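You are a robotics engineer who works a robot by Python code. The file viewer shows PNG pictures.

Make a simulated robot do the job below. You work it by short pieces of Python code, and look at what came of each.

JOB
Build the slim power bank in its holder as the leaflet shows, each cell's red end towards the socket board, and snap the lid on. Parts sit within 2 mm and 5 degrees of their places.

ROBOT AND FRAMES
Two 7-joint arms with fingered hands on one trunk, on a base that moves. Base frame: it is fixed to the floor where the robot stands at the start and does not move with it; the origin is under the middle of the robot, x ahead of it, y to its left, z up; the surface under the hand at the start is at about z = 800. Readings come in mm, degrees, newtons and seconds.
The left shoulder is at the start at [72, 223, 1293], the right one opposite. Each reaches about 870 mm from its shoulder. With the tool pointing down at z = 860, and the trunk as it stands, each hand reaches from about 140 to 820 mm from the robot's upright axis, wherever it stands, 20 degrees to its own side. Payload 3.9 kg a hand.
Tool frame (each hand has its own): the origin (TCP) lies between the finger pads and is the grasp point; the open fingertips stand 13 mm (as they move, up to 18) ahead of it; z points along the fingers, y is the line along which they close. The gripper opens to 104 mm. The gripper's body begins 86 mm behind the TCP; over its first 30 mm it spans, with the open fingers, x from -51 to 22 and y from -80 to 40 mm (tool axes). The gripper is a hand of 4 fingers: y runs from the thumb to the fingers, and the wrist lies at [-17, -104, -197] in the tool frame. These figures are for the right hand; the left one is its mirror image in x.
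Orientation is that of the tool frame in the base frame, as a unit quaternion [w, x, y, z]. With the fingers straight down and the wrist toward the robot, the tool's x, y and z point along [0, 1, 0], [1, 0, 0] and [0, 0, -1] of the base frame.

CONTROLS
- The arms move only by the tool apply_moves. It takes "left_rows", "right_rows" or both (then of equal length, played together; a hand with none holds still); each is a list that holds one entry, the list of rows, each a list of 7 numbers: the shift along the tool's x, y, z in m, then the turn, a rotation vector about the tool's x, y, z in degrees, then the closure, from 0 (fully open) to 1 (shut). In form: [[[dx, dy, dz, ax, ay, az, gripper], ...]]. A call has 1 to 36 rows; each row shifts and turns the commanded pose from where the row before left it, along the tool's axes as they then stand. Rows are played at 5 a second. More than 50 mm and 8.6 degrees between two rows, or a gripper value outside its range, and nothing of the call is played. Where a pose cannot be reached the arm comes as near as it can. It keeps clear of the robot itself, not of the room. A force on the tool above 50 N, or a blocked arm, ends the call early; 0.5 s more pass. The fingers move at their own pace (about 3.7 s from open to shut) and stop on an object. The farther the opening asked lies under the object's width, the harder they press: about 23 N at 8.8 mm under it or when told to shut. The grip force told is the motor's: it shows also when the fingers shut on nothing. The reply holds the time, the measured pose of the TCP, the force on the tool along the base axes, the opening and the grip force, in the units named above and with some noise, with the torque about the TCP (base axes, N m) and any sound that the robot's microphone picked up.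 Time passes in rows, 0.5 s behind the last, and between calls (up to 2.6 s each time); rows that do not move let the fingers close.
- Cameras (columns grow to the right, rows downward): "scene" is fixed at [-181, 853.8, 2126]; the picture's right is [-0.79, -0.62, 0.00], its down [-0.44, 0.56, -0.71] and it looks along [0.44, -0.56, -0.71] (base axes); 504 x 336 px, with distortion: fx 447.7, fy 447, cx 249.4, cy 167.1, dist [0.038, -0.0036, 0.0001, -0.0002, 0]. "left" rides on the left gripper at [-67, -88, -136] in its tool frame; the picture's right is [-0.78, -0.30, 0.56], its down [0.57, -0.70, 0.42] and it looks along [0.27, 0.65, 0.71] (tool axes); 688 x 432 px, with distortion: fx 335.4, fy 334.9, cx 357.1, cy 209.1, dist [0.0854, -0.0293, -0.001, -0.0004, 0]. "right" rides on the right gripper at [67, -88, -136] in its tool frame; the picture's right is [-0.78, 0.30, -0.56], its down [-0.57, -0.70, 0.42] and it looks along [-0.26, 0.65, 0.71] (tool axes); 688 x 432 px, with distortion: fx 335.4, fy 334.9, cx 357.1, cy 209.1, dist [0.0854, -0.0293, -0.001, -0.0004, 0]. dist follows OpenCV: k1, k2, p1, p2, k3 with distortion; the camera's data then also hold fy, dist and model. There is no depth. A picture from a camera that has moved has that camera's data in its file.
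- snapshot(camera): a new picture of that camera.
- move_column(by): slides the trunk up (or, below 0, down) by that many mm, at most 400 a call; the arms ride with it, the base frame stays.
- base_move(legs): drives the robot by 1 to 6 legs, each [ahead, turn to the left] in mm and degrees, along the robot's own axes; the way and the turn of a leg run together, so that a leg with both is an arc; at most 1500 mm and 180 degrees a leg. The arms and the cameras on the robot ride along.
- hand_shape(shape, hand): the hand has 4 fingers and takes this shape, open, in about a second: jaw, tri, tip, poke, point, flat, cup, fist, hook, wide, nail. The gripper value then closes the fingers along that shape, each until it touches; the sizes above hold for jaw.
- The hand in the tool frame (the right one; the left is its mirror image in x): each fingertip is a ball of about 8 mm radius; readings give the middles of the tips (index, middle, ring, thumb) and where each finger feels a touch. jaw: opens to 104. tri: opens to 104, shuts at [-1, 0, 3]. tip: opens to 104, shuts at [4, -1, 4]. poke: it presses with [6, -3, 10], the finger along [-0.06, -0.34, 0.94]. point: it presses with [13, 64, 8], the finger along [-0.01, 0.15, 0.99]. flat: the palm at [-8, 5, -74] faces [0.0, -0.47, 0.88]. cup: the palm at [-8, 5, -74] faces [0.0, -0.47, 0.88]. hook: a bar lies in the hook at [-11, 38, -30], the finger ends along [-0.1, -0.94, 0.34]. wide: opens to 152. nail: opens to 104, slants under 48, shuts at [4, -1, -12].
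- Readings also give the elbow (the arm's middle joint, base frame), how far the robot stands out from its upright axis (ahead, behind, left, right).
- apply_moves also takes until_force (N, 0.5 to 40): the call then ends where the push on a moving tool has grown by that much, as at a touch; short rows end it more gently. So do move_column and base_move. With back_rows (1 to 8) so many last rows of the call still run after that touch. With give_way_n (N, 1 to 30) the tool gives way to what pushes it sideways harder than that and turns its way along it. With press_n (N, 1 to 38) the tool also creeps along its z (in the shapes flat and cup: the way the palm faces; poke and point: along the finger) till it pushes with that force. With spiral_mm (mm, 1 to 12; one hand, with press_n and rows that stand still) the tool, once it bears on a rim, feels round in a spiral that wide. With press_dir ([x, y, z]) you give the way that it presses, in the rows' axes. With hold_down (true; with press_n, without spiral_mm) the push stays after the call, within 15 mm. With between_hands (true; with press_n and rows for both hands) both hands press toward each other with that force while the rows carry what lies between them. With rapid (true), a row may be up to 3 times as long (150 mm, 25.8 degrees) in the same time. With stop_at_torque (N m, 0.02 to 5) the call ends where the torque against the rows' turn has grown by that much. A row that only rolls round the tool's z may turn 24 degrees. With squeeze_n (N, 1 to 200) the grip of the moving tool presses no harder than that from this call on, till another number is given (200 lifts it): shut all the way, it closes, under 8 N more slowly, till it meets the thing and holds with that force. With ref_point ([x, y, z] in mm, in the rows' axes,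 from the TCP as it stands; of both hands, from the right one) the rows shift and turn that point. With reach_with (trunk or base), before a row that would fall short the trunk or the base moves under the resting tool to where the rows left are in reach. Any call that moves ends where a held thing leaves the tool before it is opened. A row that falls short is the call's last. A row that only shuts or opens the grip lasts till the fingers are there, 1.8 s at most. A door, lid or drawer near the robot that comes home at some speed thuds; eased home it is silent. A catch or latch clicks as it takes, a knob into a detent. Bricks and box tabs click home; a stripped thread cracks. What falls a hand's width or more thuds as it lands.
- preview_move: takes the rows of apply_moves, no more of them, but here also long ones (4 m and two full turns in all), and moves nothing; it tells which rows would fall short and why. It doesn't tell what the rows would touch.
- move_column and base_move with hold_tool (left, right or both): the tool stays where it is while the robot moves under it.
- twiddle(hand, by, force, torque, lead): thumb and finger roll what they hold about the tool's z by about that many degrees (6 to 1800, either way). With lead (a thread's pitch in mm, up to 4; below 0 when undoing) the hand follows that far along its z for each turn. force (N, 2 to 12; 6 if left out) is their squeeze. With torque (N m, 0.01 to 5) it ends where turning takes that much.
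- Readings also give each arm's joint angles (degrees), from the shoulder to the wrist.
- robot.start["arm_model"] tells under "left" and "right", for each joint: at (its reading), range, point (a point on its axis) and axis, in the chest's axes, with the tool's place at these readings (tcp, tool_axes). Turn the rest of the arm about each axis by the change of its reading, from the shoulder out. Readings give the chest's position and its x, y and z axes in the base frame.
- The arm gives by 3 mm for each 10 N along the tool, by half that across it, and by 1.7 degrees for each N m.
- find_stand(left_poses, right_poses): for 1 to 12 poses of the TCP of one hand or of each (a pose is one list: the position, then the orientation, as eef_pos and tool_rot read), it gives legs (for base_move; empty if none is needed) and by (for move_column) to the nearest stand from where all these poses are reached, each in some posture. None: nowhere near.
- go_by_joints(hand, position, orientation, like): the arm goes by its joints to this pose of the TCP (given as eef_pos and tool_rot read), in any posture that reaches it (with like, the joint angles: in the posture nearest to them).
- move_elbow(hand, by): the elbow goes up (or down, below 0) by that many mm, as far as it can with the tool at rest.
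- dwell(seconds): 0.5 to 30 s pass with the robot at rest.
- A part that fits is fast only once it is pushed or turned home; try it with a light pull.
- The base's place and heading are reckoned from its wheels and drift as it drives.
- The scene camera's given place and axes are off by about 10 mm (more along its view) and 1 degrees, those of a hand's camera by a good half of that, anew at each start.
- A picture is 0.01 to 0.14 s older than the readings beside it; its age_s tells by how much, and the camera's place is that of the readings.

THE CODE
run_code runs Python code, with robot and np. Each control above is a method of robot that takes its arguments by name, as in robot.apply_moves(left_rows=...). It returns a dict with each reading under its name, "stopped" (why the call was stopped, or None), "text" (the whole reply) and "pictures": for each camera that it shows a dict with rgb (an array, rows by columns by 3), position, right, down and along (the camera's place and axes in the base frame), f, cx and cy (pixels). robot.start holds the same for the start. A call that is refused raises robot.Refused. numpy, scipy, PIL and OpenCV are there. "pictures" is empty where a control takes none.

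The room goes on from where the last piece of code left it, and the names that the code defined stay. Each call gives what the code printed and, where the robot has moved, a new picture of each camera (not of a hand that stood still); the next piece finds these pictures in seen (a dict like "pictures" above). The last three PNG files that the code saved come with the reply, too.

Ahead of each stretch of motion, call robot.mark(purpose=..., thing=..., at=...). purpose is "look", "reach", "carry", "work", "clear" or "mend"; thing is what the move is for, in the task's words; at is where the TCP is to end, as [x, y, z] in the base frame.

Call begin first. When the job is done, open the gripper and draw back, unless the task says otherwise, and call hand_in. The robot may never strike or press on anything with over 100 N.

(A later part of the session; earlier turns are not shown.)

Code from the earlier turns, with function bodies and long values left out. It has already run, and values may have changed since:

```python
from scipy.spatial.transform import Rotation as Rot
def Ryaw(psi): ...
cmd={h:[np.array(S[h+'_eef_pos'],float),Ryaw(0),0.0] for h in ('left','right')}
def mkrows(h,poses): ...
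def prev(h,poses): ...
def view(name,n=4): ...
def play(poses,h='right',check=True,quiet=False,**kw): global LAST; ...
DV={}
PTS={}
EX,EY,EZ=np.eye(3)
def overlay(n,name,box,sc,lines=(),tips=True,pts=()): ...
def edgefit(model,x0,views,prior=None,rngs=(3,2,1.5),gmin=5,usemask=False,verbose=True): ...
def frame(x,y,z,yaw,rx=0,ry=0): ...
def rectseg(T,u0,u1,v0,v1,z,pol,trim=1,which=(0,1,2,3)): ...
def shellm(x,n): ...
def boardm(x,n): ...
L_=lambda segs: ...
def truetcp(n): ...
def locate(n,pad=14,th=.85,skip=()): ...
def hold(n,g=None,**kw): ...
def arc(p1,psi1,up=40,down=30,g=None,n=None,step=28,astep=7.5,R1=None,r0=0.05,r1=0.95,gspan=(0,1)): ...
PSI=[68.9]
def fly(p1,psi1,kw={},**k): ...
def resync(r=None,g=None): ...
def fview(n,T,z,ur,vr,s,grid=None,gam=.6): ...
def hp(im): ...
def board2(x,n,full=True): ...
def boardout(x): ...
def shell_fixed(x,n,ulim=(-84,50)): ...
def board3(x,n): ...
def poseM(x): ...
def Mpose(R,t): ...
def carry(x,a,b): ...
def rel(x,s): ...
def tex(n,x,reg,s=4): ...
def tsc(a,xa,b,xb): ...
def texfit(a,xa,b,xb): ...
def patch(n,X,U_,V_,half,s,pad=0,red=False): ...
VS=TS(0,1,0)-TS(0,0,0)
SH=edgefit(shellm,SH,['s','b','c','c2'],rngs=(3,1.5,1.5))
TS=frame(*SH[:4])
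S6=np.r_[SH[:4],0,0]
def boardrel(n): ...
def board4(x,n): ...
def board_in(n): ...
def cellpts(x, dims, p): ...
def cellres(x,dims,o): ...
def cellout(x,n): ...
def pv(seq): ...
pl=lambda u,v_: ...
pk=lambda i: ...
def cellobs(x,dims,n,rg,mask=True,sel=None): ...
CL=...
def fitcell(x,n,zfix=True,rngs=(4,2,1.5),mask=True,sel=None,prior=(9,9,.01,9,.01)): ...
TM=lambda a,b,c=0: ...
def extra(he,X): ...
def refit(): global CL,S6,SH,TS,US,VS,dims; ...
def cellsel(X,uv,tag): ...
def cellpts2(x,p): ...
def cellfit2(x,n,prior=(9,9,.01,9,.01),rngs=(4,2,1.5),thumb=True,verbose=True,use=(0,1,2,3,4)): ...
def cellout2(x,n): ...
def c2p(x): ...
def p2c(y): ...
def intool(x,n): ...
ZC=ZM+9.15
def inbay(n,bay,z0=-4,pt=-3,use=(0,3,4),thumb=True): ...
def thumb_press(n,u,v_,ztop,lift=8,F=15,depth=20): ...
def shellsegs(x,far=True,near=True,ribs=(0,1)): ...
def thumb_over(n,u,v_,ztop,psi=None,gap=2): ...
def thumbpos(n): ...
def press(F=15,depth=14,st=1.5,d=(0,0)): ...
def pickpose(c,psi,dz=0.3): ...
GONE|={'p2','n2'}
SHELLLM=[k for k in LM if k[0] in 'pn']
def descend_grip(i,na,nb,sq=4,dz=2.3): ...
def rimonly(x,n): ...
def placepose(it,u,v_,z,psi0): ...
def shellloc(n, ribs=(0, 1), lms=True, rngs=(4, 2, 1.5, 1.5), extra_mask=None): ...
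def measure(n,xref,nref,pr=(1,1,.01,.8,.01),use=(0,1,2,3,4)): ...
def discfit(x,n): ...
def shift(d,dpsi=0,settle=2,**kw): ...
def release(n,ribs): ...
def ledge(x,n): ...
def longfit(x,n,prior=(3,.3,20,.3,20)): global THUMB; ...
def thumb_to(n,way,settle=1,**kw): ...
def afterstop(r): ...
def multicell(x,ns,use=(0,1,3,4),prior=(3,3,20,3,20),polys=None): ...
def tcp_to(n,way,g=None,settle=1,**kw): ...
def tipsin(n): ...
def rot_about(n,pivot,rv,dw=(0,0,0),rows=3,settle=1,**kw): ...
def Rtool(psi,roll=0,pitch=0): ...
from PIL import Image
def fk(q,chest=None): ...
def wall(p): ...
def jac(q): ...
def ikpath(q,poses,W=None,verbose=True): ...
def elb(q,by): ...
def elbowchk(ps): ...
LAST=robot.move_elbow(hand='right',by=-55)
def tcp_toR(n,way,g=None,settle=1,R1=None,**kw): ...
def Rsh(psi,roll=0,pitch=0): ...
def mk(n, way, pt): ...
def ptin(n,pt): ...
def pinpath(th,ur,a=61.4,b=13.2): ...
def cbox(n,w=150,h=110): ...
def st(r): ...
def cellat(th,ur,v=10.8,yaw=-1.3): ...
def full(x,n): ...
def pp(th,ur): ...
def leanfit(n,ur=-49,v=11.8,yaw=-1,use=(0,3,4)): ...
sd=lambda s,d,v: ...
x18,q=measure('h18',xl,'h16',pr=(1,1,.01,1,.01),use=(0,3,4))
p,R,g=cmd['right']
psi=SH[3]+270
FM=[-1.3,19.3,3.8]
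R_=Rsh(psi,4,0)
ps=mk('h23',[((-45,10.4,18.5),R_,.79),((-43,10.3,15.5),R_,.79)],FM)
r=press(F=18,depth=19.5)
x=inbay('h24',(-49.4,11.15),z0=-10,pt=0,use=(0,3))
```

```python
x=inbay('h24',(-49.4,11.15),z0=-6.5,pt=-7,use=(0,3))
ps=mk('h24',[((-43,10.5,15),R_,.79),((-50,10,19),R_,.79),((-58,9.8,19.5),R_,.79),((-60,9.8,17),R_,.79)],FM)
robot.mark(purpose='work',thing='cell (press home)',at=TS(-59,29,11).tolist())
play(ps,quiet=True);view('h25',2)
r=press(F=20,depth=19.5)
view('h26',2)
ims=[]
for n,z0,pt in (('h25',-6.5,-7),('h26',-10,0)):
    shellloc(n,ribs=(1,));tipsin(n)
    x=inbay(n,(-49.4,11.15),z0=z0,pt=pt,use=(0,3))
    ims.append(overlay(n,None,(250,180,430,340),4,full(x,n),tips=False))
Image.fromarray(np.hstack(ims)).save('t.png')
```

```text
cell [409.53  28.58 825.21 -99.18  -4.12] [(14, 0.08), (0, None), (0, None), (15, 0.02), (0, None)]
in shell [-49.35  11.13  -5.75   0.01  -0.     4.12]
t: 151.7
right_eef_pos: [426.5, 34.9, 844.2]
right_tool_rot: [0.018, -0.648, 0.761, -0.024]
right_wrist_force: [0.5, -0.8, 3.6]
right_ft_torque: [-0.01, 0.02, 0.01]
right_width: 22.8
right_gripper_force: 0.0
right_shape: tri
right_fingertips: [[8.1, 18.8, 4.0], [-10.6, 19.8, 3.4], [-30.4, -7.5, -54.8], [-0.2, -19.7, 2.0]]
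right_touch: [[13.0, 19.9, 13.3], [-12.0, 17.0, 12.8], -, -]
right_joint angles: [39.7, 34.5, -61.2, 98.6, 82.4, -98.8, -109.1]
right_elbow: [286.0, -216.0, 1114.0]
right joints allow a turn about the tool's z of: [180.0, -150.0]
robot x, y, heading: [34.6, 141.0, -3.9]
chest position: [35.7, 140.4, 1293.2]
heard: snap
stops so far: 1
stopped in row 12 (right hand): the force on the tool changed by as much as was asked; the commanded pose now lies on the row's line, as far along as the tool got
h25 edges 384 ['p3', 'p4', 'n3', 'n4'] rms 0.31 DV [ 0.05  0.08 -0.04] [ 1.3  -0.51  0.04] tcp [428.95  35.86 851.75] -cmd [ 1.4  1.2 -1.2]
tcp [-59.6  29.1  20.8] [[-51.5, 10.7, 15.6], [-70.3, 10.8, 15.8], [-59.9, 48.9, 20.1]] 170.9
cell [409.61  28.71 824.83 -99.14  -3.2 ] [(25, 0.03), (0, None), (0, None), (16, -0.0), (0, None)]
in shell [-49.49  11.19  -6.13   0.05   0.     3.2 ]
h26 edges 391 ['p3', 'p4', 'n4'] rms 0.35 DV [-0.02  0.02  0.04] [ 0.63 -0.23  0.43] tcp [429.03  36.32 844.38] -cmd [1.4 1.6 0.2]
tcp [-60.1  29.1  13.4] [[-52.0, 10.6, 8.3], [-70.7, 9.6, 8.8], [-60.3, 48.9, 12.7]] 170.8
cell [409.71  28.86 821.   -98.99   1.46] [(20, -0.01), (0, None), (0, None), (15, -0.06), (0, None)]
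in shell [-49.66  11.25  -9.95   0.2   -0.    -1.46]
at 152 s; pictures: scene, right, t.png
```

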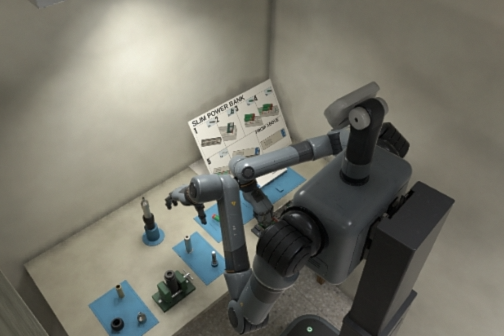

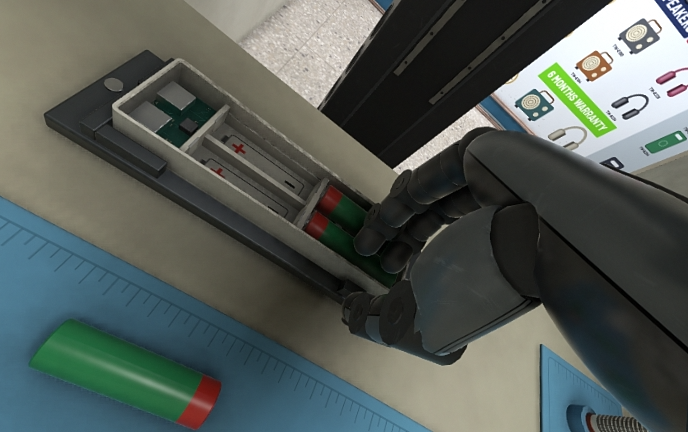

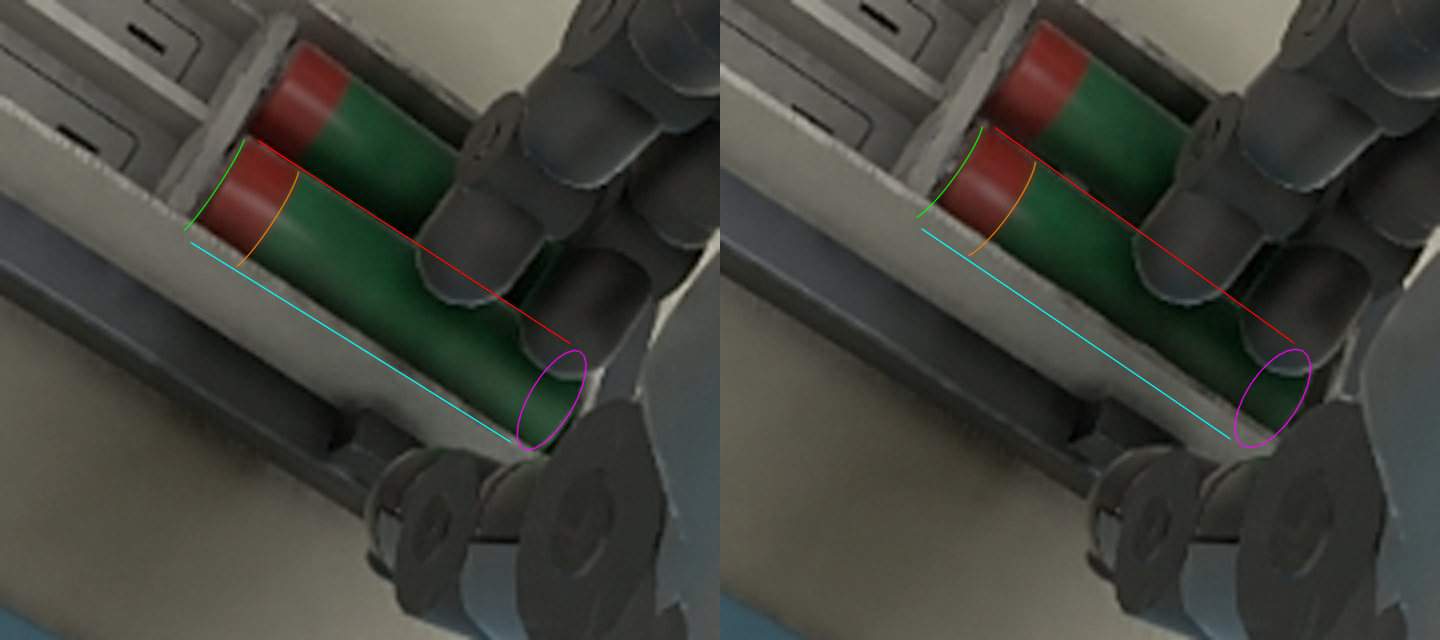

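```python
print(CL[3],CL[0],ZC)
for n in ('h23','h24','h25','h26'):
    c=cellfit2(np.r_[CL[3][:2],ZC,82.37,0],n,thumb=False)
psi3=172.4
Pg=np.r_[c[:2],ZC+5.0]-Ryaw(psi3)@np.array([0,-.6,3.5]);print(Pg)
ps=arc(Pg+[0,0,20],psi3,up=25,down=25,g=.72);print(len(ps));elbowchk(ps)
for p in ps: print(p[0].round(),rel(np.r_[p[0]+p[1]@np.array([0,20,13]),0,0,0],S6)[:3].round())
sv=(list(cmd['right']),PSI[0]);cmd['right']=[Pg,Ryaw(psi3),1.];PSI[0]=psi3
psP=SH[3]+90;R_=Rsh(psP,14,-3)
ps2=arc(TS(21.8,11.3,14)-R_@np.array([0,-.9,8.9]),psP,up=50,down=25,R1=R_,r0=.08,r1=.97);print(len(ps2))
cmd['right'],PSI[0]=sv
o=ikpath(LAST['right_joint angles'],ps+ps2)
```

```text
[495.44261802 -44.83316478 811.42751844  82.37372389   0.        ] [555.04713444 119.24091923 812.19729775   3.94642325   0.        ] 811.5121889181368
cell [494.86 -45.57 811.51  82.39  -0.  ] [(31, -0.03), (14, 0.8), (18, -1.13), (20, -0.04), (36, -0.17)]
cell [495.4  -45.31 811.51  82.53  -0.  ] [(25, -0.0), (19, 0.75), (17, -0.71), (16, -0.12), (38, -0.03)]
cell [495.71 -45.27 811.51  82.49   0.  ] [(38, -0.07), (2, 1.42), (18, -0.23), (20, -0.6), (36, -1.03)]
cell [495.88 -45.   811.51  82.64   0.  ] [(34, -0.08), (0, None), (17, -0.28), (20, -0.24), (35, -1.0)]
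[495.28959263 -44.92316861 820.01218892]
7
min wall 163 end q [  45.   34.  -59.   79.   87. -104. -127.]
[429.  32. 851.] [-56.  11.   6.]
[438.  23. 857.] [-48.  20.  12.]
[453.   5. 861.] [-33.  38.  16.]
[470. -16. 860.] [-15.  59.  15.]
[485. -33. 854.] [-0. 76. 10.]
[493. -43. 847.] [ 8. 85.  3.]
[495. -45. 840.] [10. 88. -4.]
32
[429.  32. 851.] 171 [  40.   35.  -61.   99.   83.  -99. -109.] [ 288. -221. 1118.] wall 167
[438.  23. 857.] 171 [  41.   36.  -60.   98.   84. -101. -110.] [ 291. -224. 1123.] wall 165
[453.   5. 861.] 171 [  42.   36.  -59.   95.   86. -102. -114.] [ 295. -226. 1129.] wall 163
[470. -16. 860.] 172 [  43.   37.  -58.   91.   87. -103. -118.] [ 300. -226. 1135.] wall 164
[485. -33. 854.] 172 [  44.   36.  -58.   85.   87. -104. -123.] [ 305. -223. 1138.] wall 168
[493. -43. 847.] 172 [  45.   35.  -59.   81.   87. -104. -126.] [ 309. -218. 1139.] wall 173
[495. -45. 840.] 172 [  45.   34.  -59.   79.   87. -104. -127.] [ 310. -214. 1138.] wall 177
[495. -45. 823.] 172 [  45.   33.  -60.   76.   85. -102. -129.] [ 310. -207. 1133.] wall 185
[495. -45. 825.] 172 [  45.   33.  -60.   77.   86. -102. -129.] [ 310. -209. 1133.] wall 183
[494. -45. 828.] 171 [  45.   34.  -59.   77.   86. -102. -127.] [ 309. -211. 1134.] wall 180
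[493. -45. 832.] 166 [  44.   35.  -57.   78.   88. -101. -124.] [ 305. -216. 1133.] wall 175
[492. -45. 835.] 161 [  43.   36.  -56.   79.   89. -100. -120.] [ 300. -222. 1132.] wall 168
[490. -45. 839.] 156 [  41.   37.  -54.   81.   90.  -99. -115.] [ 294. -229. 1131.] wall 160
[488. -45. 842.] 150 [  40.   38.  -52.   83.   91.  -97. -111.] [ 286. -238. 1130.] wall 150
[485. -45. 845.] 144 [  38.   40.  -50.   85.   93.  -95. -106.] [ 277. -247. 1128.] wall 140
[481. -44. 849.] 138 [  35.   42.  -48.   88.   93.  -92. -101.] [ 266. -256. 1126.] wall 129
[477. -44. 852.] 131 [ 33.  44. -46.  91.  94. -89. -96.] [ 253. -266. 1125.] wall 116
[473. -44. 855.] 124 [ 30.  46. -43.  94.  95. -85. -91.] [ 238. -277. 1124.] wall 104
[468. -44. 857.] 117 [ 26.  48. -41.  98.  94. -81. -86.] [ 221. -287. 1123.] wall 91
[463. -44. 860.] 110 [ 23.  50. -39. 102.  94. -76. -80.] [ 203. -296. 1122.] wall 78
[458. -43. 862.] 103 [ 19.  52. -37. 106.  93. -71. -74.] [ 184. -305. 1123.] wall 66
[452. -43. 864.] 95 [ 14.  54. -35. 110.  90. -65. -68.] [ 164. -313. 1124.] wall 55
[446. -43. 865.] 88 [ 10.  56. -34. 115.  87. -60. -62.] [ 143. -319. 1126.] wall 46
[440. -43. 866.] 80 [  5.  57. -32. 119.  83. -54. -54.] [ 122. -324. 1127.] wall 37
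[435. -43. 867.] 73 [  0.  58. -31. 122.  76. -49. -46.] [ 101. -326. 1128.] wall 32
[429. -42. 867.] 66 [ -5.  58. -30. 126.  68. -44. -37.] [  79. -324. 1126.] wall 30
[424. -42. 867.] 58 [-10.  56. -29. 128.  57. -42. -28.] [  55. -316. 1118.] wall 34
[419. -42. 867.] 51 [-16.  51. -28. 130.  46. -41. -19.] [  28. -300. 1105.] wall 45
[415. -42. 867.] 44 [-21.  46. -27. 131.  35. -41. -13.] [   2. -276. 1090.] wall 64
[411. -42. 866.] 37 [-26.  39. -26. 132.  24. -42.  -8.] [ -23. -247. 1077.] wall 88
[408. -41. 865.] 30 [-29.  32. -26. 132.  15. -42.  -4.] [ -44. -214. 1066.] wall 118
[405. -41. 864.] 24 [-33.  25. -27. 131.   6. -42.  -1.] [ -61. -178. 1060.] wall 150
[402. -41. 862.] 18 [-36.  18. -27. 130.  -3. -41.   2.] [ -75. -141. 1056.] wall 184
[401. -41. 861.] 12 [-39.  11. -28. 129. -11. -40.   5.] [ -84. -104. 1057.] wall 219
[399. -41. 859.] 6 [-42.   5. -28. 128. -19. -39.   7.] [ -89.  -67. 1060.] wall 254
[398. -41. 858.] 1 [-45.  -2. -29. 126. -26. -36.  10.] [ -91.  -33. 1067.] wall 288
[398. -41. 856.] -4 [-47.  -8. -29. 124. -33. -34.  13.] [ -89.   -0. 1075.] wall 320
[397. -41. 855.] -8 [-50. -14. -29. 122. -40. -31.  16.] [ -85.   30. 1085.] wall 350
[397. -41. 854.] -8 [-50. -14. -29. 121. -40. -31.  16.] [ -84.   31. 1086.] wall 351
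at 152 s; pictures: none, as the robot has not moved
```

```python
def arcw(p1,psi1,up=40,down=30,g=None,step=28,astep=7.8,R1=None,r0=0.08,r1=0.95,gspan=(0,1),piv=(0,-104,0),bulge=(0,0,0),tspan=(0,1)):
    p0,R0_,g0=cmd['right'];p1=np.array(p1,float);g=g0 if g is None else g;piv=np.array(piv,float)
    ps0=PSI[0];dps=psi1-ps0;R1=Ryaw(psi1) if R1 is None else R1
    w0=Rot.from_matrix(Ryaw(ps0).T@R0_).as_rotvec();w1=Rot.from_matrix(Ryaw(psi1).T@R1).as_rotvec()
    q0=p0+Ryaw(ps0)@piv;q1=p1+Ryaw(psi1)@piv
    def at(t):
        s=t*t*(3-2*t)*.3+t*.7
        z=((1-s)**3*q0+3*(1-s)**2*s*(q0+[0,0,up])+3*(1-s)*s*s*(q1+[0,0,down])+s**3*q1)[2]
        a=np.clip((t-r0)/(r1-r0),0,1);e=.15
        a=(a*a/(2*e) if a<e else a-e/2 if a<1-e else 1-e-(1-a)**2/(2*e))/(1-e)
        b=np.clip((t-gspan[0])/(gspan[1]-gspan[0]),0,1);c=np.clip((a-tspan[0])/(tspan[1]-tspan[0]),0,1)
        Ry=Ryaw(ps0+dps*a);q=q0+(q1-q0)*a;q[2]=z
        return q+np.array(bulge)*4*a*(1-a)-Ry@piv,Ry@Rot.from_rotvec(w0+(w1-w0)*c).as_matrix(),g0+(g-g0)*b
    n=3
    while True:
        ps=[at(t) for t in np.arange(1,n+1)/n];rw=np.array(mkrows('right',ps))
        if np.linalg.norm(rw[:,:3],axis=1).max()*1000<=step and np.linalg.norm(rw[:,3:6],axis=1).max()<=astep: break
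        n+=1
    return ps
sv=(list(cmd['right']),PSI[0]);cmd['right']=[Pg,Ryaw(psi3),1.];PSI[0]=psi3
R_=Rsh(psP,12,-3)
ps2=arcw(TS(21.8,11.3,12)-R_@np.array([0,-.9,8.9]),psP,up=70,down=20,R1=R_,bulge=(35,0,0),tspan=(.5,1));print(len(ps2))
cmd['right'],PSI[0]=sv
o=ikpath(LAST['right_joint angles'],ps+ps2)
print(prev('right',ps[1::2]+ps2[1::2]+ps2[-1:])['text'])
print({k:np.round(v) for k,v in PTS.items()})
```

```text
32
[429.  32. 851.] 171 [  40.   35.  -61.   99.   83.  -99. -109.] [ 288. -221. 1118.] wall 167
[438.  23. 857.] 171 [  41.   36.  -60.   98.   84. -101. -110.] [ 291. -224. 1123.] wall 165
[453.   5. 861.] 171 [  42.   36.  -59.   95.   86. -102. -114.] [ 295. -226. 1129.] wall 163
[470. -16. 860.] 172 [  43.   37.  -58.   91.   87. -103. -118.] [ 300. -226. 1135.] wall 164
[485. -33. 854.] 172 [  44.   36.  -58.   85.   87. -104. -123.] [ 305. -223. 1138.] wall 168
[493. -43. 847.] 172 [  45.   35.  -59.   81.   87. -104. -126.] [ 309. -218. 1139.] wall 173
[495. -45. 840.] 172 [  45.   34.  -59.   79.   87. -104. -127.] [ 310. -214. 1138.] wall 177
[495. -45. 825.] 172 [  45.   33.  -60.   76.   85. -102. -129.] [ 310. -208. 1133.] wall 184
[495. -45. 829.] 172 [  45.   33.  -60.   77.   86. -103. -128.] [ 310. -210. 1135.] wall 182
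[495. -45. 834.] 172 [  45.   34.  -59.   78.   86. -103. -128.] [ 310. -212. 1136.] wall 180
[494. -41. 839.] 170 [  45.   34.  -59.   79.   87. -103. -125.] [ 309. -214. 1136.] wall 177
[492. -34. 843.] 167 [  44.   35.  -57.   81.   88. -102. -122.] [ 306. -216. 1135.] wall 175
[489. -24. 847.] 162 [  43.   35.  -56.   83.   89. -101. -116.] [ 302. -219. 1132.] wall 171
[487. -10. 851.] 154 [  42.   35.  -54.   85.   89.  -98. -109.] [ 297. -222. 1128.] wall 168
[485.   3. 855.] 147 [  40.   36.  -52.   87.   89.  -95. -101.] [ 291. -225. 1124.] wall 163
[485.  16. 858.] 139 [ 38.  36. -51.  90.  89. -91. -94.] [ 284. -229. 1120.] wall 159
[486.  27. 861.] 131 [ 37.  36. -49.  92.  88. -87. -87.] [ 277. -232. 1115.] wall 154
[487.  37. 863.] 124 [ 35.  37. -48.  95.  86. -83. -80.] [ 269. -235. 1111.] wall 150
[488.  45. 865.] 116 [ 33.  37. -47.  97.  84. -79. -72.] [ 260. -239. 1106.] wall 145
[491.  52. 867.] 108 [ 31.  38. -46. 100.  81. -75. -65.] [ 251. -242. 1102.] wall 140
[493.  57. 868.] 101 [ 29.  38. -46. 102.  77. -72. -57.] [ 242. -245. 1097.] wall 135
[495.  60. 869.] 93 [ 26.  38. -45. 105.  73. -68. -49.] [ 231. -248. 1092.] wall 131
[496.  61. 870.] 85 [ 24.  39. -45. 107.  68. -65. -41.] [ 219. -250. 1087.] wall 126
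[497.  61. 870.] 78 [ 21.  39. -44. 110.  62. -62. -33.] [ 205. -252. 1081.] wall 122
[497.  58. 870.] 70 [ 17.  39. -43. 112.  55. -59. -26.] [ 187. -254. 1074.] wall 118
[496.  54. 869.] 62 [ 13.  38. -42. 115.  47. -57. -18.] [ 167. -252. 1066.] wall 115
[494.  48. 869.] 55 [  8.  37. -41. 117.  39. -55. -10.] [ 145. -248. 1057.] wall 116
[490.  41. 868.] 47 [  3.  35. -39. 118.  30. -54.  -3.] [ 120. -240. 1048.] wall 119
[484.  32. 867.] 39 [ -2.  33. -38. 120.  20. -54.   3.] [  93. -228. 1039.] wall 126
[476.  22. 865.] 32 [ -8.  30. -37. 121.  11. -53.   9.] [  64. -213. 1033.] wall 137
[466.  11. 864.] 24 [-13.  26. -36. 122.   1. -52.  14.] [  35. -193. 1028.] wall 151
[454.  -0. 862.] 17 [-19.  22. -35. 123.  -9. -51.  19.] [   6. -171. 1027.] wall 168
[440. -12. 861.] 9 [-25.  18. -34. 123. -19. -50.  24.] [ -24. -145. 1031.] wall 189
[424. -24. 859.] 2 [-31.  13. -34. 123. -28. -48.  30.] [ -49. -119. 1038.] wall 210
[411. -33. 858.] -3 [-35.  10. -33. 123. -35. -46.  34.] [ -68.  -98. 1046.] wall 227
[402. -38. 856.] -7 [-38.   8. -33. 122. -40. -44.  37.] [ -79.  -84. 1052.] wall 239
[398. -41. 855.] -8 [-40.   7. -33. 122. -43. -43.  39.] [ -83.  -78. 1056.] wall 245
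[397. -41. 853.] -9 [-40.   7. -33. 122. -43. -43.  39.] [ -84.  -77. 1056.] wall 245
[397. -41. 852.] -9 [-40.   7. -33. 122. -43. -43.  39.] [ -84.  -77. 1056.] wall 245
every row is in reach
right fingertips at the last pose, as now bent (base frame): [[417.0, -37.0, 850.0], [415.0, -56.0, 851.0], [375.0, -65.0, 903.0], [379.0, -39.0, 845.0]]
{'p1': array([407.,  12., 811.]), 'p2': array([385.,  15., 811.]), 'p3': array([396., -58., 811.]), 'p4': array([374., -54., 811.]), 's2': array([ 374., -119.,  810.]), 'm2': array([643., 173., 802.]), 'm3': array([594., 209., 801.]), 's1': array([407.,  82., 811.]), 'm1': array([498., 197., 801.]), 'n1': array([413.,  47., 811.]), 'n2': array([391.,  50., 811.]), 'n3': array([401., -22., 811.]), 'n4': array([379., -18., 811.]), 'm4': array([ 572., -281.,  798.]), 'm5': array([ 426., -259.,  798.]), 'lid1': array([561., -95., 815.]), 'L17': array([ 788.,  -95., 1053.]), 'L18': array([ 780., -157., 1058.]), 'L19': array([ 773., -182., 1048.]), 'L20': array([ 773., -210., 1044.]), 'L21': array([ 797.,  -50., 1038.]), 'L22': array([720.,  -8., 911.]), 'L23': array([ 774., -120., 1036.]), 'L24': array([ 753., -220., 1013.]), 'L25': array([ 764., -266., 1045.]), 'L26': array([ 801.,  -77., 1052.]), 'L27': array([ 784., -139., 1058.]), 'L28': array([ 789.,  -16., 1013.]), 'L29': array([ 772.,  -77., 1019.]), 'L30': array([ 760., -179., 1012.]), 'L31': array([706., -67., 905.]), 'L32': array([ 772., -241., 1051.]), 'L33': array([ 749., -157.,  987.]), 'L34': array([763., -23., 989.]), 'L35': array([ 743., -177.,  982.]), 'L36': array([ 765., -198., 1027.]), 'L37': array([ 770., -106., 1025.]), 'L38': array([ 730., -155.,  954.]), 'L39': array([ 737., -134.,  961.]), 'L40': array([676., -87., 857.]), 'L41': array([ 689., -107.,  870.]),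 'L42': array([694.,  -2., 864.]), 'L43': array([ 738., -100.,  968.]), 'L44': array([730., -88., 950.]), 'L45': array([ 657., -234.,  853.]), 'L46': array([757., -12., 974.]), 'L47': array([ 701., -197.,  917.]), 'L48': array([709., -93., 900.]), 'L49': array([ 651., -210.,  848.]), 'L50': array([747., -55., 972.]), 'L51': array([ 740., -155.,  971.]), 'L52': array([681., -42., 855.]), 'L53': array([664., -78., 834.]), 'L54': array([ 718., -101.,  918.]), 'L55': array([702., -15., 880.]), 'L56': array([ 641., -252.,  843.]), 'L57': array([ 755., -110., 1000.]), 'L58': array([ 729., -105.,  938.]), 'L59': array([ 697., -122.,  888.]), 'L60': array([740., -80., 965.]), 'L61': array([649., -90., 812.]), 'L62': array([ 683., -195.,  887.]), 'L63': array([ 679., -160.,  869.]), 'L64': array([ 625., -241.,  813.]), 'L65': array([ 722., -171.,  945.]), 'L66': array([ 714., -155.,  927.]), 'L67': array([ 802.,  -25., 1057.]), 'L68': array([ 765., -122., 1022.]), 'L69': array([ 662., -373.,  903.]), 'L70': array([ 667., -344.,  902.]), 'L71': array([ 777.,  -89., 1032.]), 'L72': array([ 636., -384.,  861.]), 'L73': array([ 623., -381.,  838.]), 'L74': array([ 647., -306.,  856.]), 'L75': array([ 641., -221.,  821.]), 'L76': array([ 645., -272.,  843.]), 'L77': array([ 659., -256.,  875.]), 'lid3': array([ 544., -195.,  812.]), 'sock': array([ 486., -138.,  819.]), 'R12': array([506., 183., 802.]), 'R40': array([502., 155., 802.]), 'R68': array([497., 128., 802.]), 'R96': array([493., 100., 802.]), 'R124': array([489.,  73., 802.]), 'R152': array([484.,  45., 802.]), 'R180': array([480.,  17., 802.]), 'R208': array([474., -10., 802.]), 'R236': array([470., -37., 802.]), 'R264': array([465., -65., 802.]), 'R292': array([462., -93., 802.]), 'R320': array([ 457., -121.,  802.]), 'R348':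 array([ 452., -148.,  802.]), 'R376': array([ 448., -176.,  802.])}
at 152 s; pictures: scene
```

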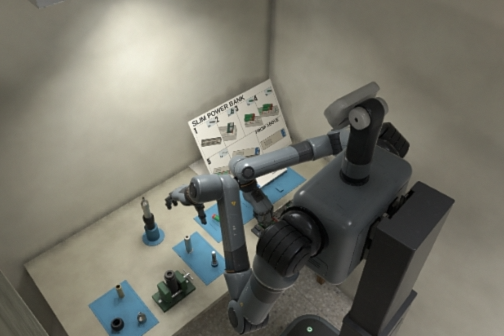

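```python
GONE|={'p1','n1'}
robot.mark(purpose='reach',thing='third cell',at=Pg.tolist())
ps=arc(Pg+[0,0,14],psi3,up=28,down=28,g=.76)
r=play(ps,quiet=True);st(r);PSI[0]=psi3
view('c3a',3);T1,R1_=locate('c3a',pad=7,th=.8,skip=SHELLLM)
c=cellfit2(np.r_[CL[3][:2],ZC,82.37,0],'c3a');print(intool(c,'c3a'))
overlay('c3a','t.png',(220,170,450,370),5,full(c,'c3a'),tips=False);
```

```text
153.5 24.4 0.1 None [[9.2, 19.7, 3.8], [-10.6, 19.8, 3.4], [-0.2, -19.4, 1.7]] [-0.2, -0.5, 0.5] None None
c3a ['s2', 'm1', 'lid1', 'R40', 'R68', 'R96'] res [0.1 0.9 0.3 0.1 0.1 0.1] DV [-0.03  0.16  0.08] [ 1.01  0.03 -0.59]
  tcp [496.4  -43.34 831.54] yaw 172.46 z [-0.0017 -0.0024 -1.    ] minus cmd [ 1.11  1.58 -2.47]
cell [495.48 -44.68 811.51  82.13   0.  ] [(19, 0.12), (20, 0.01), (14, -0.03), (0, None), (30, 0.95)]
[ 1.403  0.711 20.033 -1.    -0.006 -0.003]
at 153 s; pictures: scene, right, t.png
```

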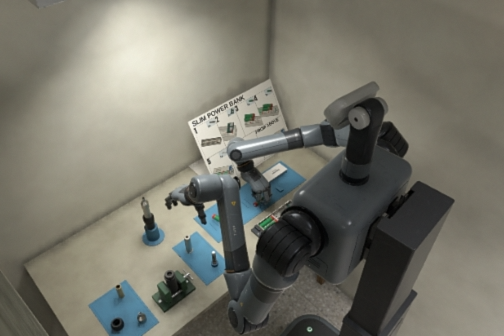

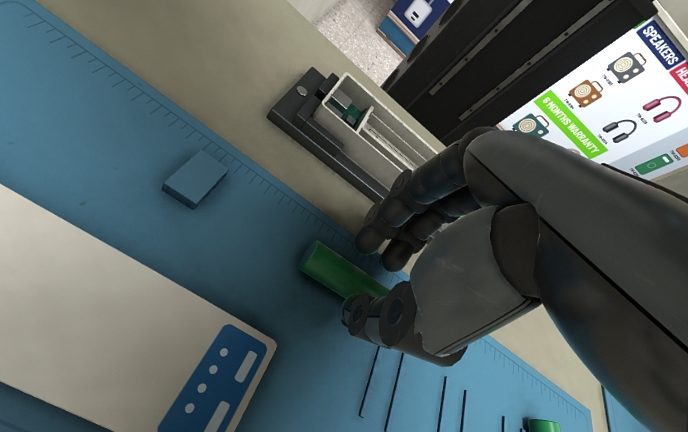

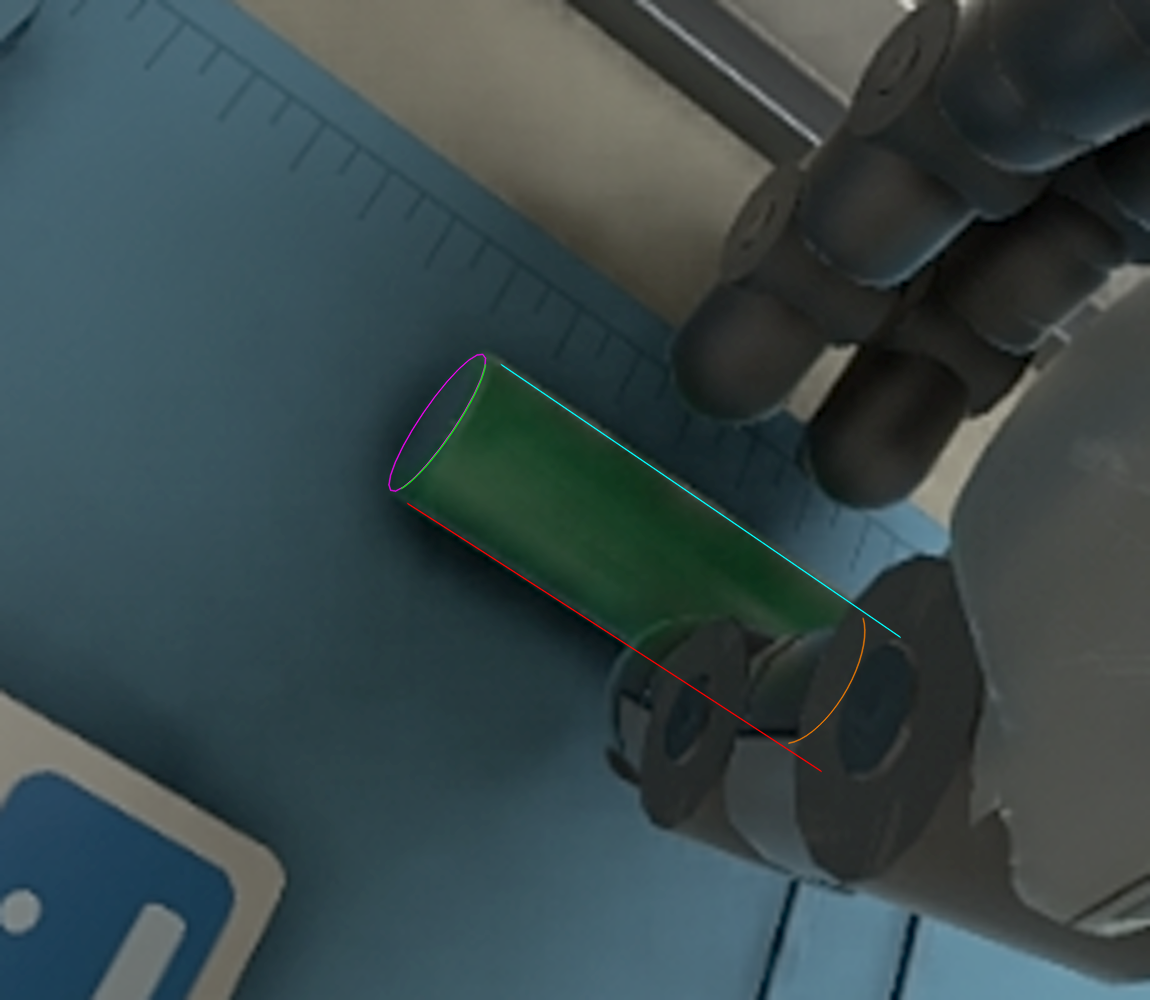

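```python
def grip_cell(c,na,nb,tgt=(0.3,-.8,8.6)):
    T,R=truetcp(na);Pg=np.r_[c[:2],ZC]-R@np.array(tgt);d=Pg-T;p0,Rc,g=cmd['right']
    play([(p0+d*[f,f,fz],Rc,.79) for f,fz in ((.7,.4),(1,.8),(1,1))],quiet=True);view(nb+'0',2);T,R=locate(nb+'0',pad=7,th=.8,skip=SHELLLM)
    c=cellfit2(c,nb+'0');it=intool(c,nb+'0');print('in tool',it,LAST['right_wrist_force'])
    e=R@(it[:3]-tgt);p0=cmd['right'][0]
    if abs(e[2])>2.5: return None
    rows=[(p0+[0,0,e[2]],Rc,1.0)] if abs(e[2])>.5 else []
    r=play(rows+[(p0+([0,0,e[2]] if rows else 0),Rc,1.0)],quiet=True,squeeze_n=10);st(r)
    view(nb,3);locate(nb,pad=7,th=.8,skip=SHELLLM);c=cellfit2(c,nb);print('in tool',intool(c,nb))
    overlay(nb,'t.png',(220,170,450,370),5,full(c,nb),tips=False);return c
c3=grip_cell(c,'c3a','c3b')
```

```text
c3b0 ['s2', 'R40', 'R68', 'R96'] res [0.2 0.  0.  0. ] DV [-0.09  0.   -0.05] [-0.42 -0.42  0.54]
  tcp [493.83 -43.69 820.73] yaw 172.44 z [-0.003  -0.0019 -1.    ] minus cmd [ 0.2   2.16 -1.85]
cell [495.06 -44.34 811.51  82.38   0.  ] [(15, 0.98), (20, -0.06), (19, 0.09), (0, None), (27, 0.1)]
in tool [ 0.465 -1.329  9.215 -1.    -0.001 -0.002] [0.5, -0.3, 0.0]
156.2 10.7 10.6 [[8.2, 6.6, 7.0], [-11.1, 6.8, 5.7], None, [0.3, -9.2, 4.8]] [[7.8, 13.2, 4.2], [-11.4, 12.5, 4.1], [-0.3, -14.1, 3.4]] [0.9, -1.0, 2.0] None None
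c3b ['s2', 'R40', 'R68', 'R96'] res [0.2 0.  0.  0. ] DV [-0.09  0.   -0.04] [-0.4  -0.45  0.58]
  tcp [493.88 -43.84 820.99] yaw 172.47 z [-0.0032 -0.0018 -1.    ] minus cmd [ 0.25  2.   -0.98]
cell [495.08 -44.33 811.51  81.88   0.  ] [(15, 0.2), (17, -0.15), (14, 0.14), (0, None), (26, 0.74)]
in tool [ 0.306 -1.284  9.476 -1.    -0.01  -0.002]
at 156 s; pictures: scene, right, t.png
```

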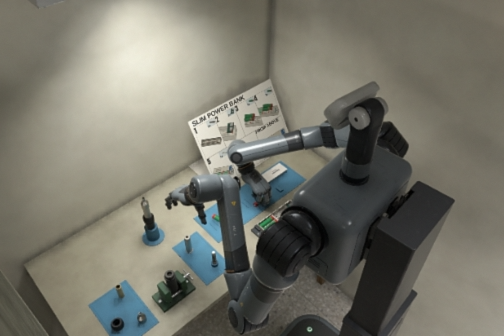

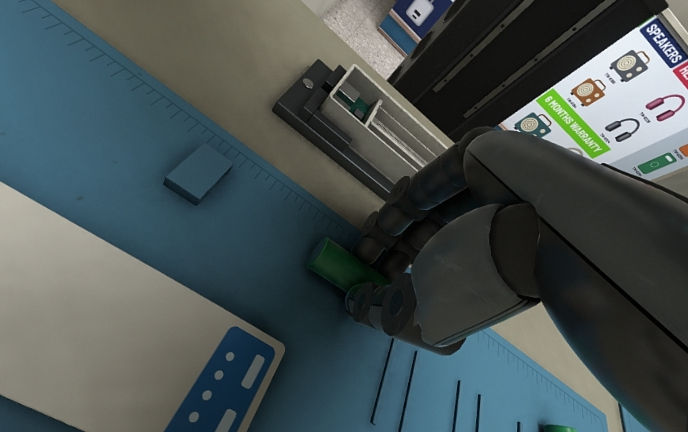

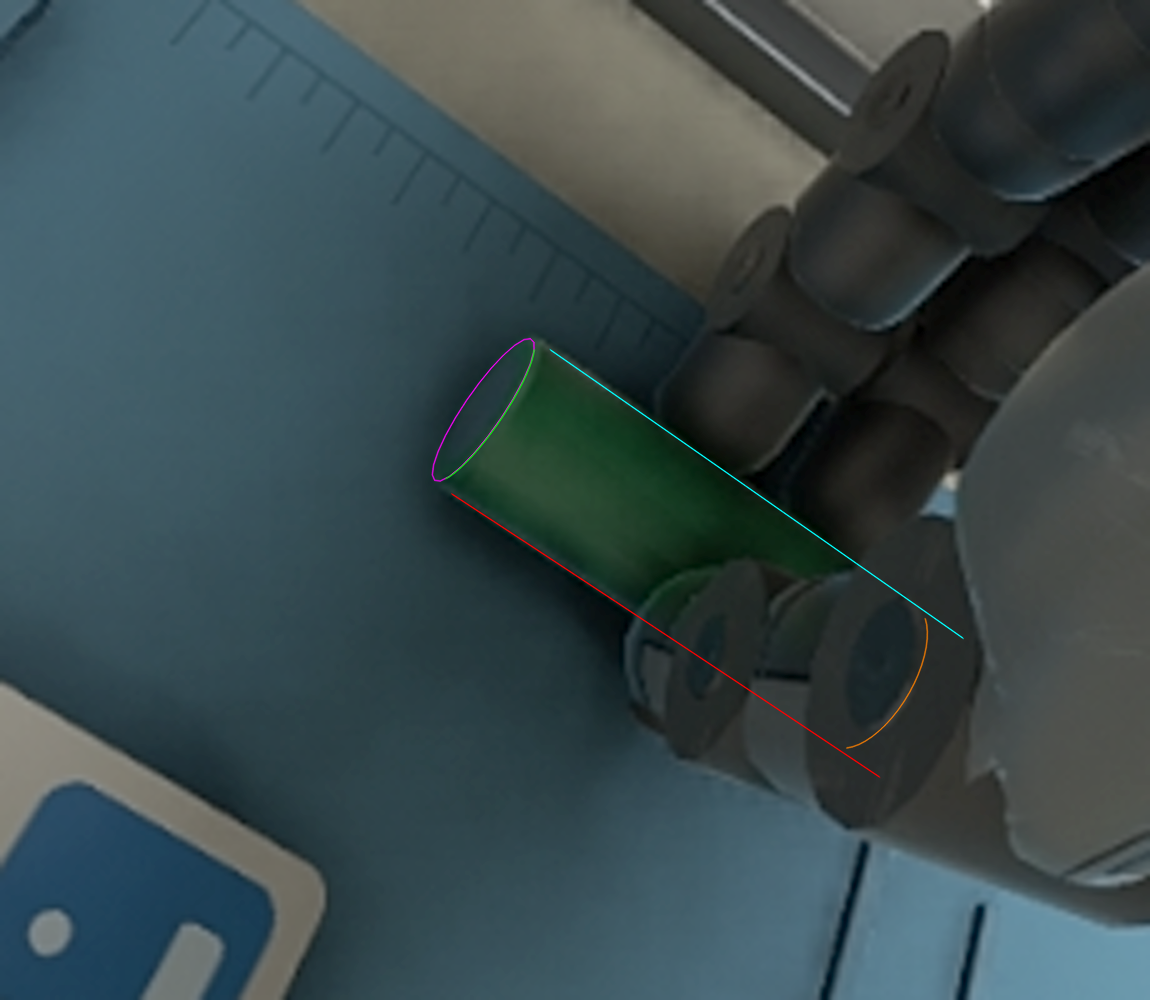

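```python
robot.mark(purpose='carry',thing='third cell (to the near bay)',at=TS(21,10,11).tolist())
p,R,g=cmd['right']
r=play([(p+[0,0,2.5],R,g),(p+[0,0,6],R,g)],quiet=True);st(r)
view('c3c',2);locate('c3c',pad=7,th=.8,skip=SHELLLM)
x0=p2c(carry(c2p(c3),'c3b','c3c'));x=cellfit2(x0,'c3c',prior=(1,1,.01,.01,.01),rngs=(2,1.5));print(intool(x,'c3c'))
view('c3c2',2);DV['c3c2']=DV['c3c']
ims=[overlay(n,None,(295,215,395,305),6,full(p2c(carry(c2p(c3),'c3b',n)),n)[2:3],tips=False) for n in ('c3b','c3c','c3c2')]
Image.fromarray(np.hstack(ims)).save('t.png')
```

```text
156.9 11.3 9.6 [[8.5, 8.2, 5.9], [-10.8, 6.9, 6.2], None, [0.0, -7.5, 4.9]] [[7.8, 13.2, 4.2], [-11.1, 12.0, 3.6], [0.6, -14.3, 2.1]] [0.5, 0.1, 0.5] None None
c3c ['s2', 'R40', 'R68', 'R96'] res [0.  0.1 0.  0. ] DV [-0.05  0.05 -0.01] [-0.26 -0.23 -0.23]
  tcp [494.08 -44.6  826.03] yaw 172.39 z [-0.0007 -0.0024 -1.    ] minus cmd [ 0.45  1.24 -1.94]
cell [494.94 -45.22 816.55  81.8   -0.01] [(15, 0.23), (20, 0.08), (16, -0.47), (0, None), (27, 0.34)]
[ 0.471 -0.943  9.476 -1.    -0.01  -0.002]
at 157 s; pictures: scene, right, t.png
```

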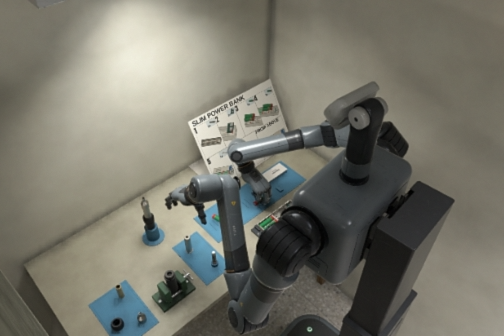

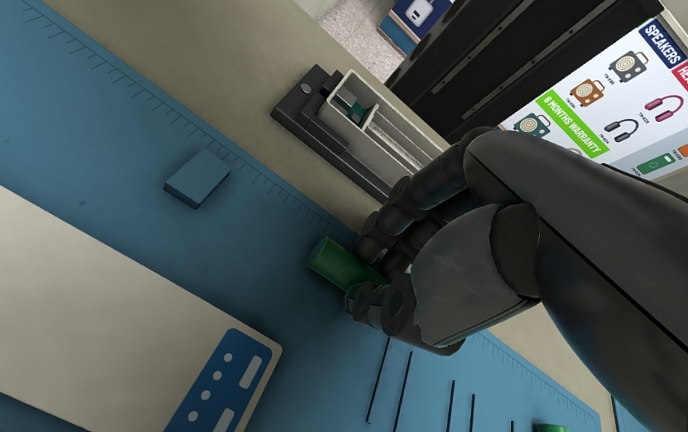

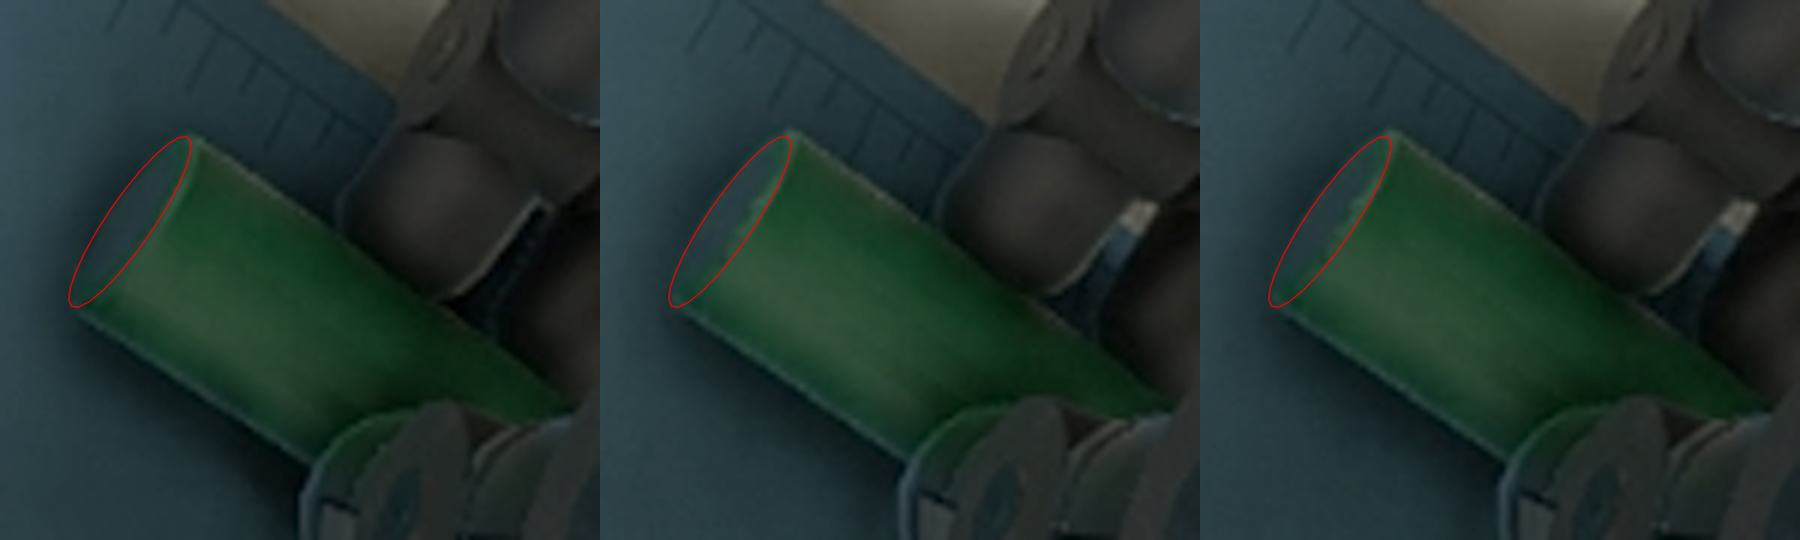

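```python
c3=x.copy();it=intool(c3,'c3c');CC=it[:3];psP=SH[3]+90+.57
R_=Rsh(psP,11,-3)
ps=arcw(TS(21.8,11.3,11)-R_@CC,psP,up=60,down=30,R1=R_,bulge=(30,0,0),tspan=(.5,1),r0=.03,r1=.96,astep=8.3);print(len(ps))
print([ (rel(np.r_[p+R@CC,0,0,0],S6)[:3]).round().tolist() for p,R,g in ps[-8:]])
if elbowchk(ps)>95:
    r=play(ps+ps[-1:],quiet=True);st(r);PSI[0]=psP;print([k for k in r if 'leant' in k],r['right_elbow'])
    if r['stopped']: resync()
    view('c3d',3);shellloc('c3d',ribs=(0,));tipsin('c3d')
    x,q=measure('c3d',c3,'c3c',use=(0,1,2,4));print(intool(x,'c3d'))
    overlay('c3d','t.png',(180,130,450,370),4,full(x,'c3d')+[[s[0],s[1]] for s in shellsegs(S6,ribs=(0,))],tips=False);
```

```text
28
[[-39.0, 65.0, 27.0], [-25.0, 55.0, 25.0], [-9.0, 43.0, 23.0], [4.0, 30.0, 20.0], [14.0, 20.0, 18.0], [20.0, 13.0, 16.0], [22.0, 11.0, 13.0], [22.0, 11.0, 11.0]]
min wall 98 end q [-36.  14. -35. 122. -41. -48.  45.]
162.9 8.0 9.7 [[8.1, 6.0, 5.7], [-10.8, 6.9, 5.8], None, [-1.1, -9.3, 5.8]] [[7.6, 12.2, 4.1], [-11.1, 12.0, 3.6], [-1.2, -15.4, 2.9]] [-0.6, 0.0, -0.9] None None
[] [-72.1, -122.7, 1051.5]
c3d edges 268 [] rms 0.23 DV [-0.04  0.    0.02] [0.5  0.7  0.57] tcp [397.76 -42.01 849.52] -cmd [ 0.3 -0.5 -1.9]
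tcp [22.2 10.8 18.6] [[14.6, 23.5, 16.4], [33.3, 23.3, 17.9], [23.8, -3.8, 12.9]] -8.2
cell [397.07 -42.35 840.02 -98.95   3.17] [(11, -0.04), (20, -0.02), (18, 0.1), (0, None), (16, -0.01)]
carried [22.26 11.65  9.07 -0.23 -0.   -3.17] fitted [22.65 10.16  9.07  0.24 -0.   -3.17]
[ 0.089 -2.413  9.215 -1.    -0.002 -0.001]
at 163 s; pictures: scene, right, t.png
```

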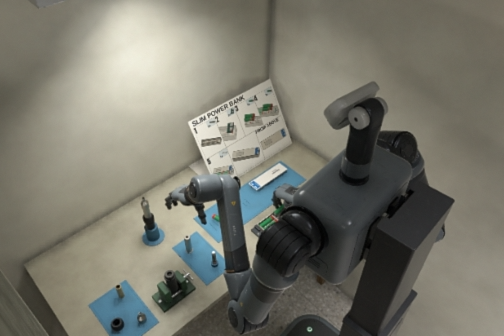

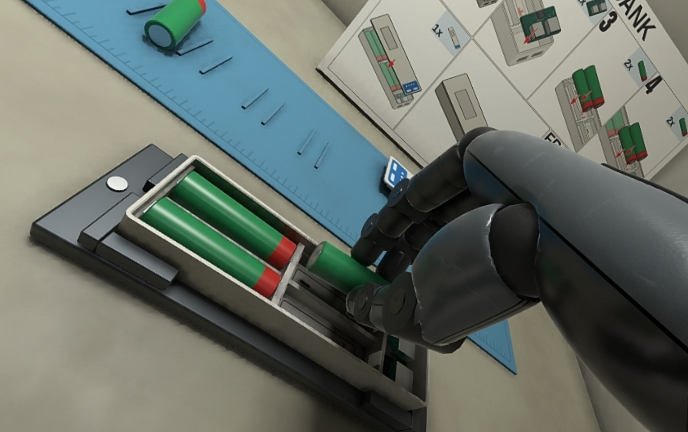

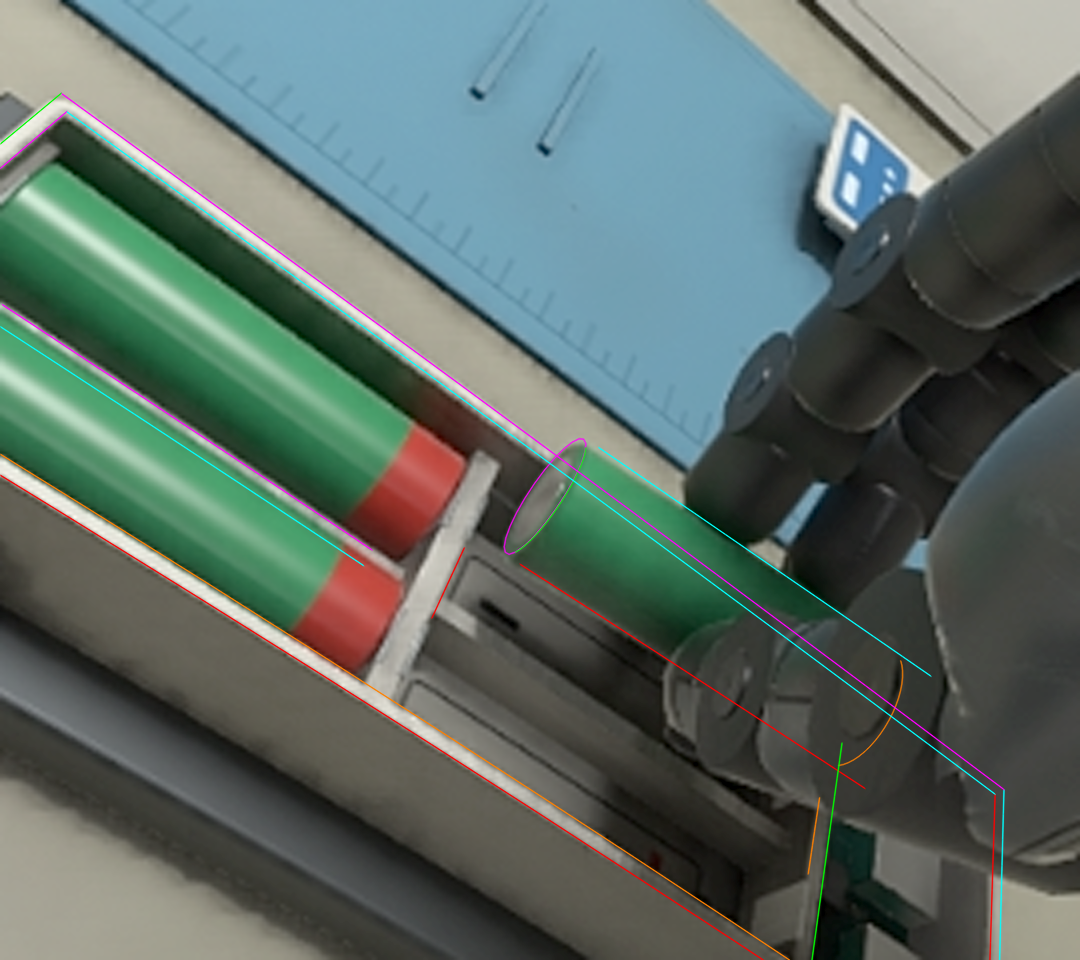

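```python
x3=x.copy();CC=np.array([.2,-1.9,9.8]);R_=Rsh(psP-.15,11,-3)
ps=mk('c3d',[((21.9,11.5,5.5),R_,1.),((21.4,11.6,2.7),R_,1.),((18.9,11.6,2.4),R_,1.)],CC)
r=play(ps+ps[-1:]*2,quiet=True);st(r);print(r.get('right_mean force'))
view('c3e',2);shellloc('c3e',ribs=(0,));tipsin('c3e');ptin('c3e',CC);x,q=measure('c3e',x3,'c3d',use=(0,1,2,4))
overlay('c3e','t.png',(220,170,450,370),5,full(x,'c3e'),tips=False);
```

```text
164.4 7.6 6.5 [None, [-15.4, 5.4, 11.7], None, [-2.9, -6.9, 8.8]] [[7.0, 8.1, 3.0], [-11.1, 10.9, 2.5], [-0.1, -8.8, 1.4]] [-0.1, -0.9, 1.8] None None
[-0.58, -1.14, 1.96]
c3e edges 256 [] rms 0.24 DV [-0.02  0.04  0.03] [-0.92  1.28  0.31] tcp [397.82 -38.96 844.22] -cmd [-1.  -0.9 -1. ]
tcp [19.2 10.4 13.3] [[12.2, 18.8, 11.4], [30.2, 21.6, 13.5], [19.5, 2.0, 10.3]] -8.2
pt [19.57 10.33  3.29]
cell [396.3  -38.91 834.73 -98.79   3.31] [(6, -0.3), (11, -0.09), (9, 0.29), (0, None), (10, -0.11)]
carried [19.66  9.72  3.78  0.26  0.   -3.31] fitted [19.39  8.85  3.78  0.4  -0.   -3.31]
at 164 s; pictures: scene, right, t.png
```

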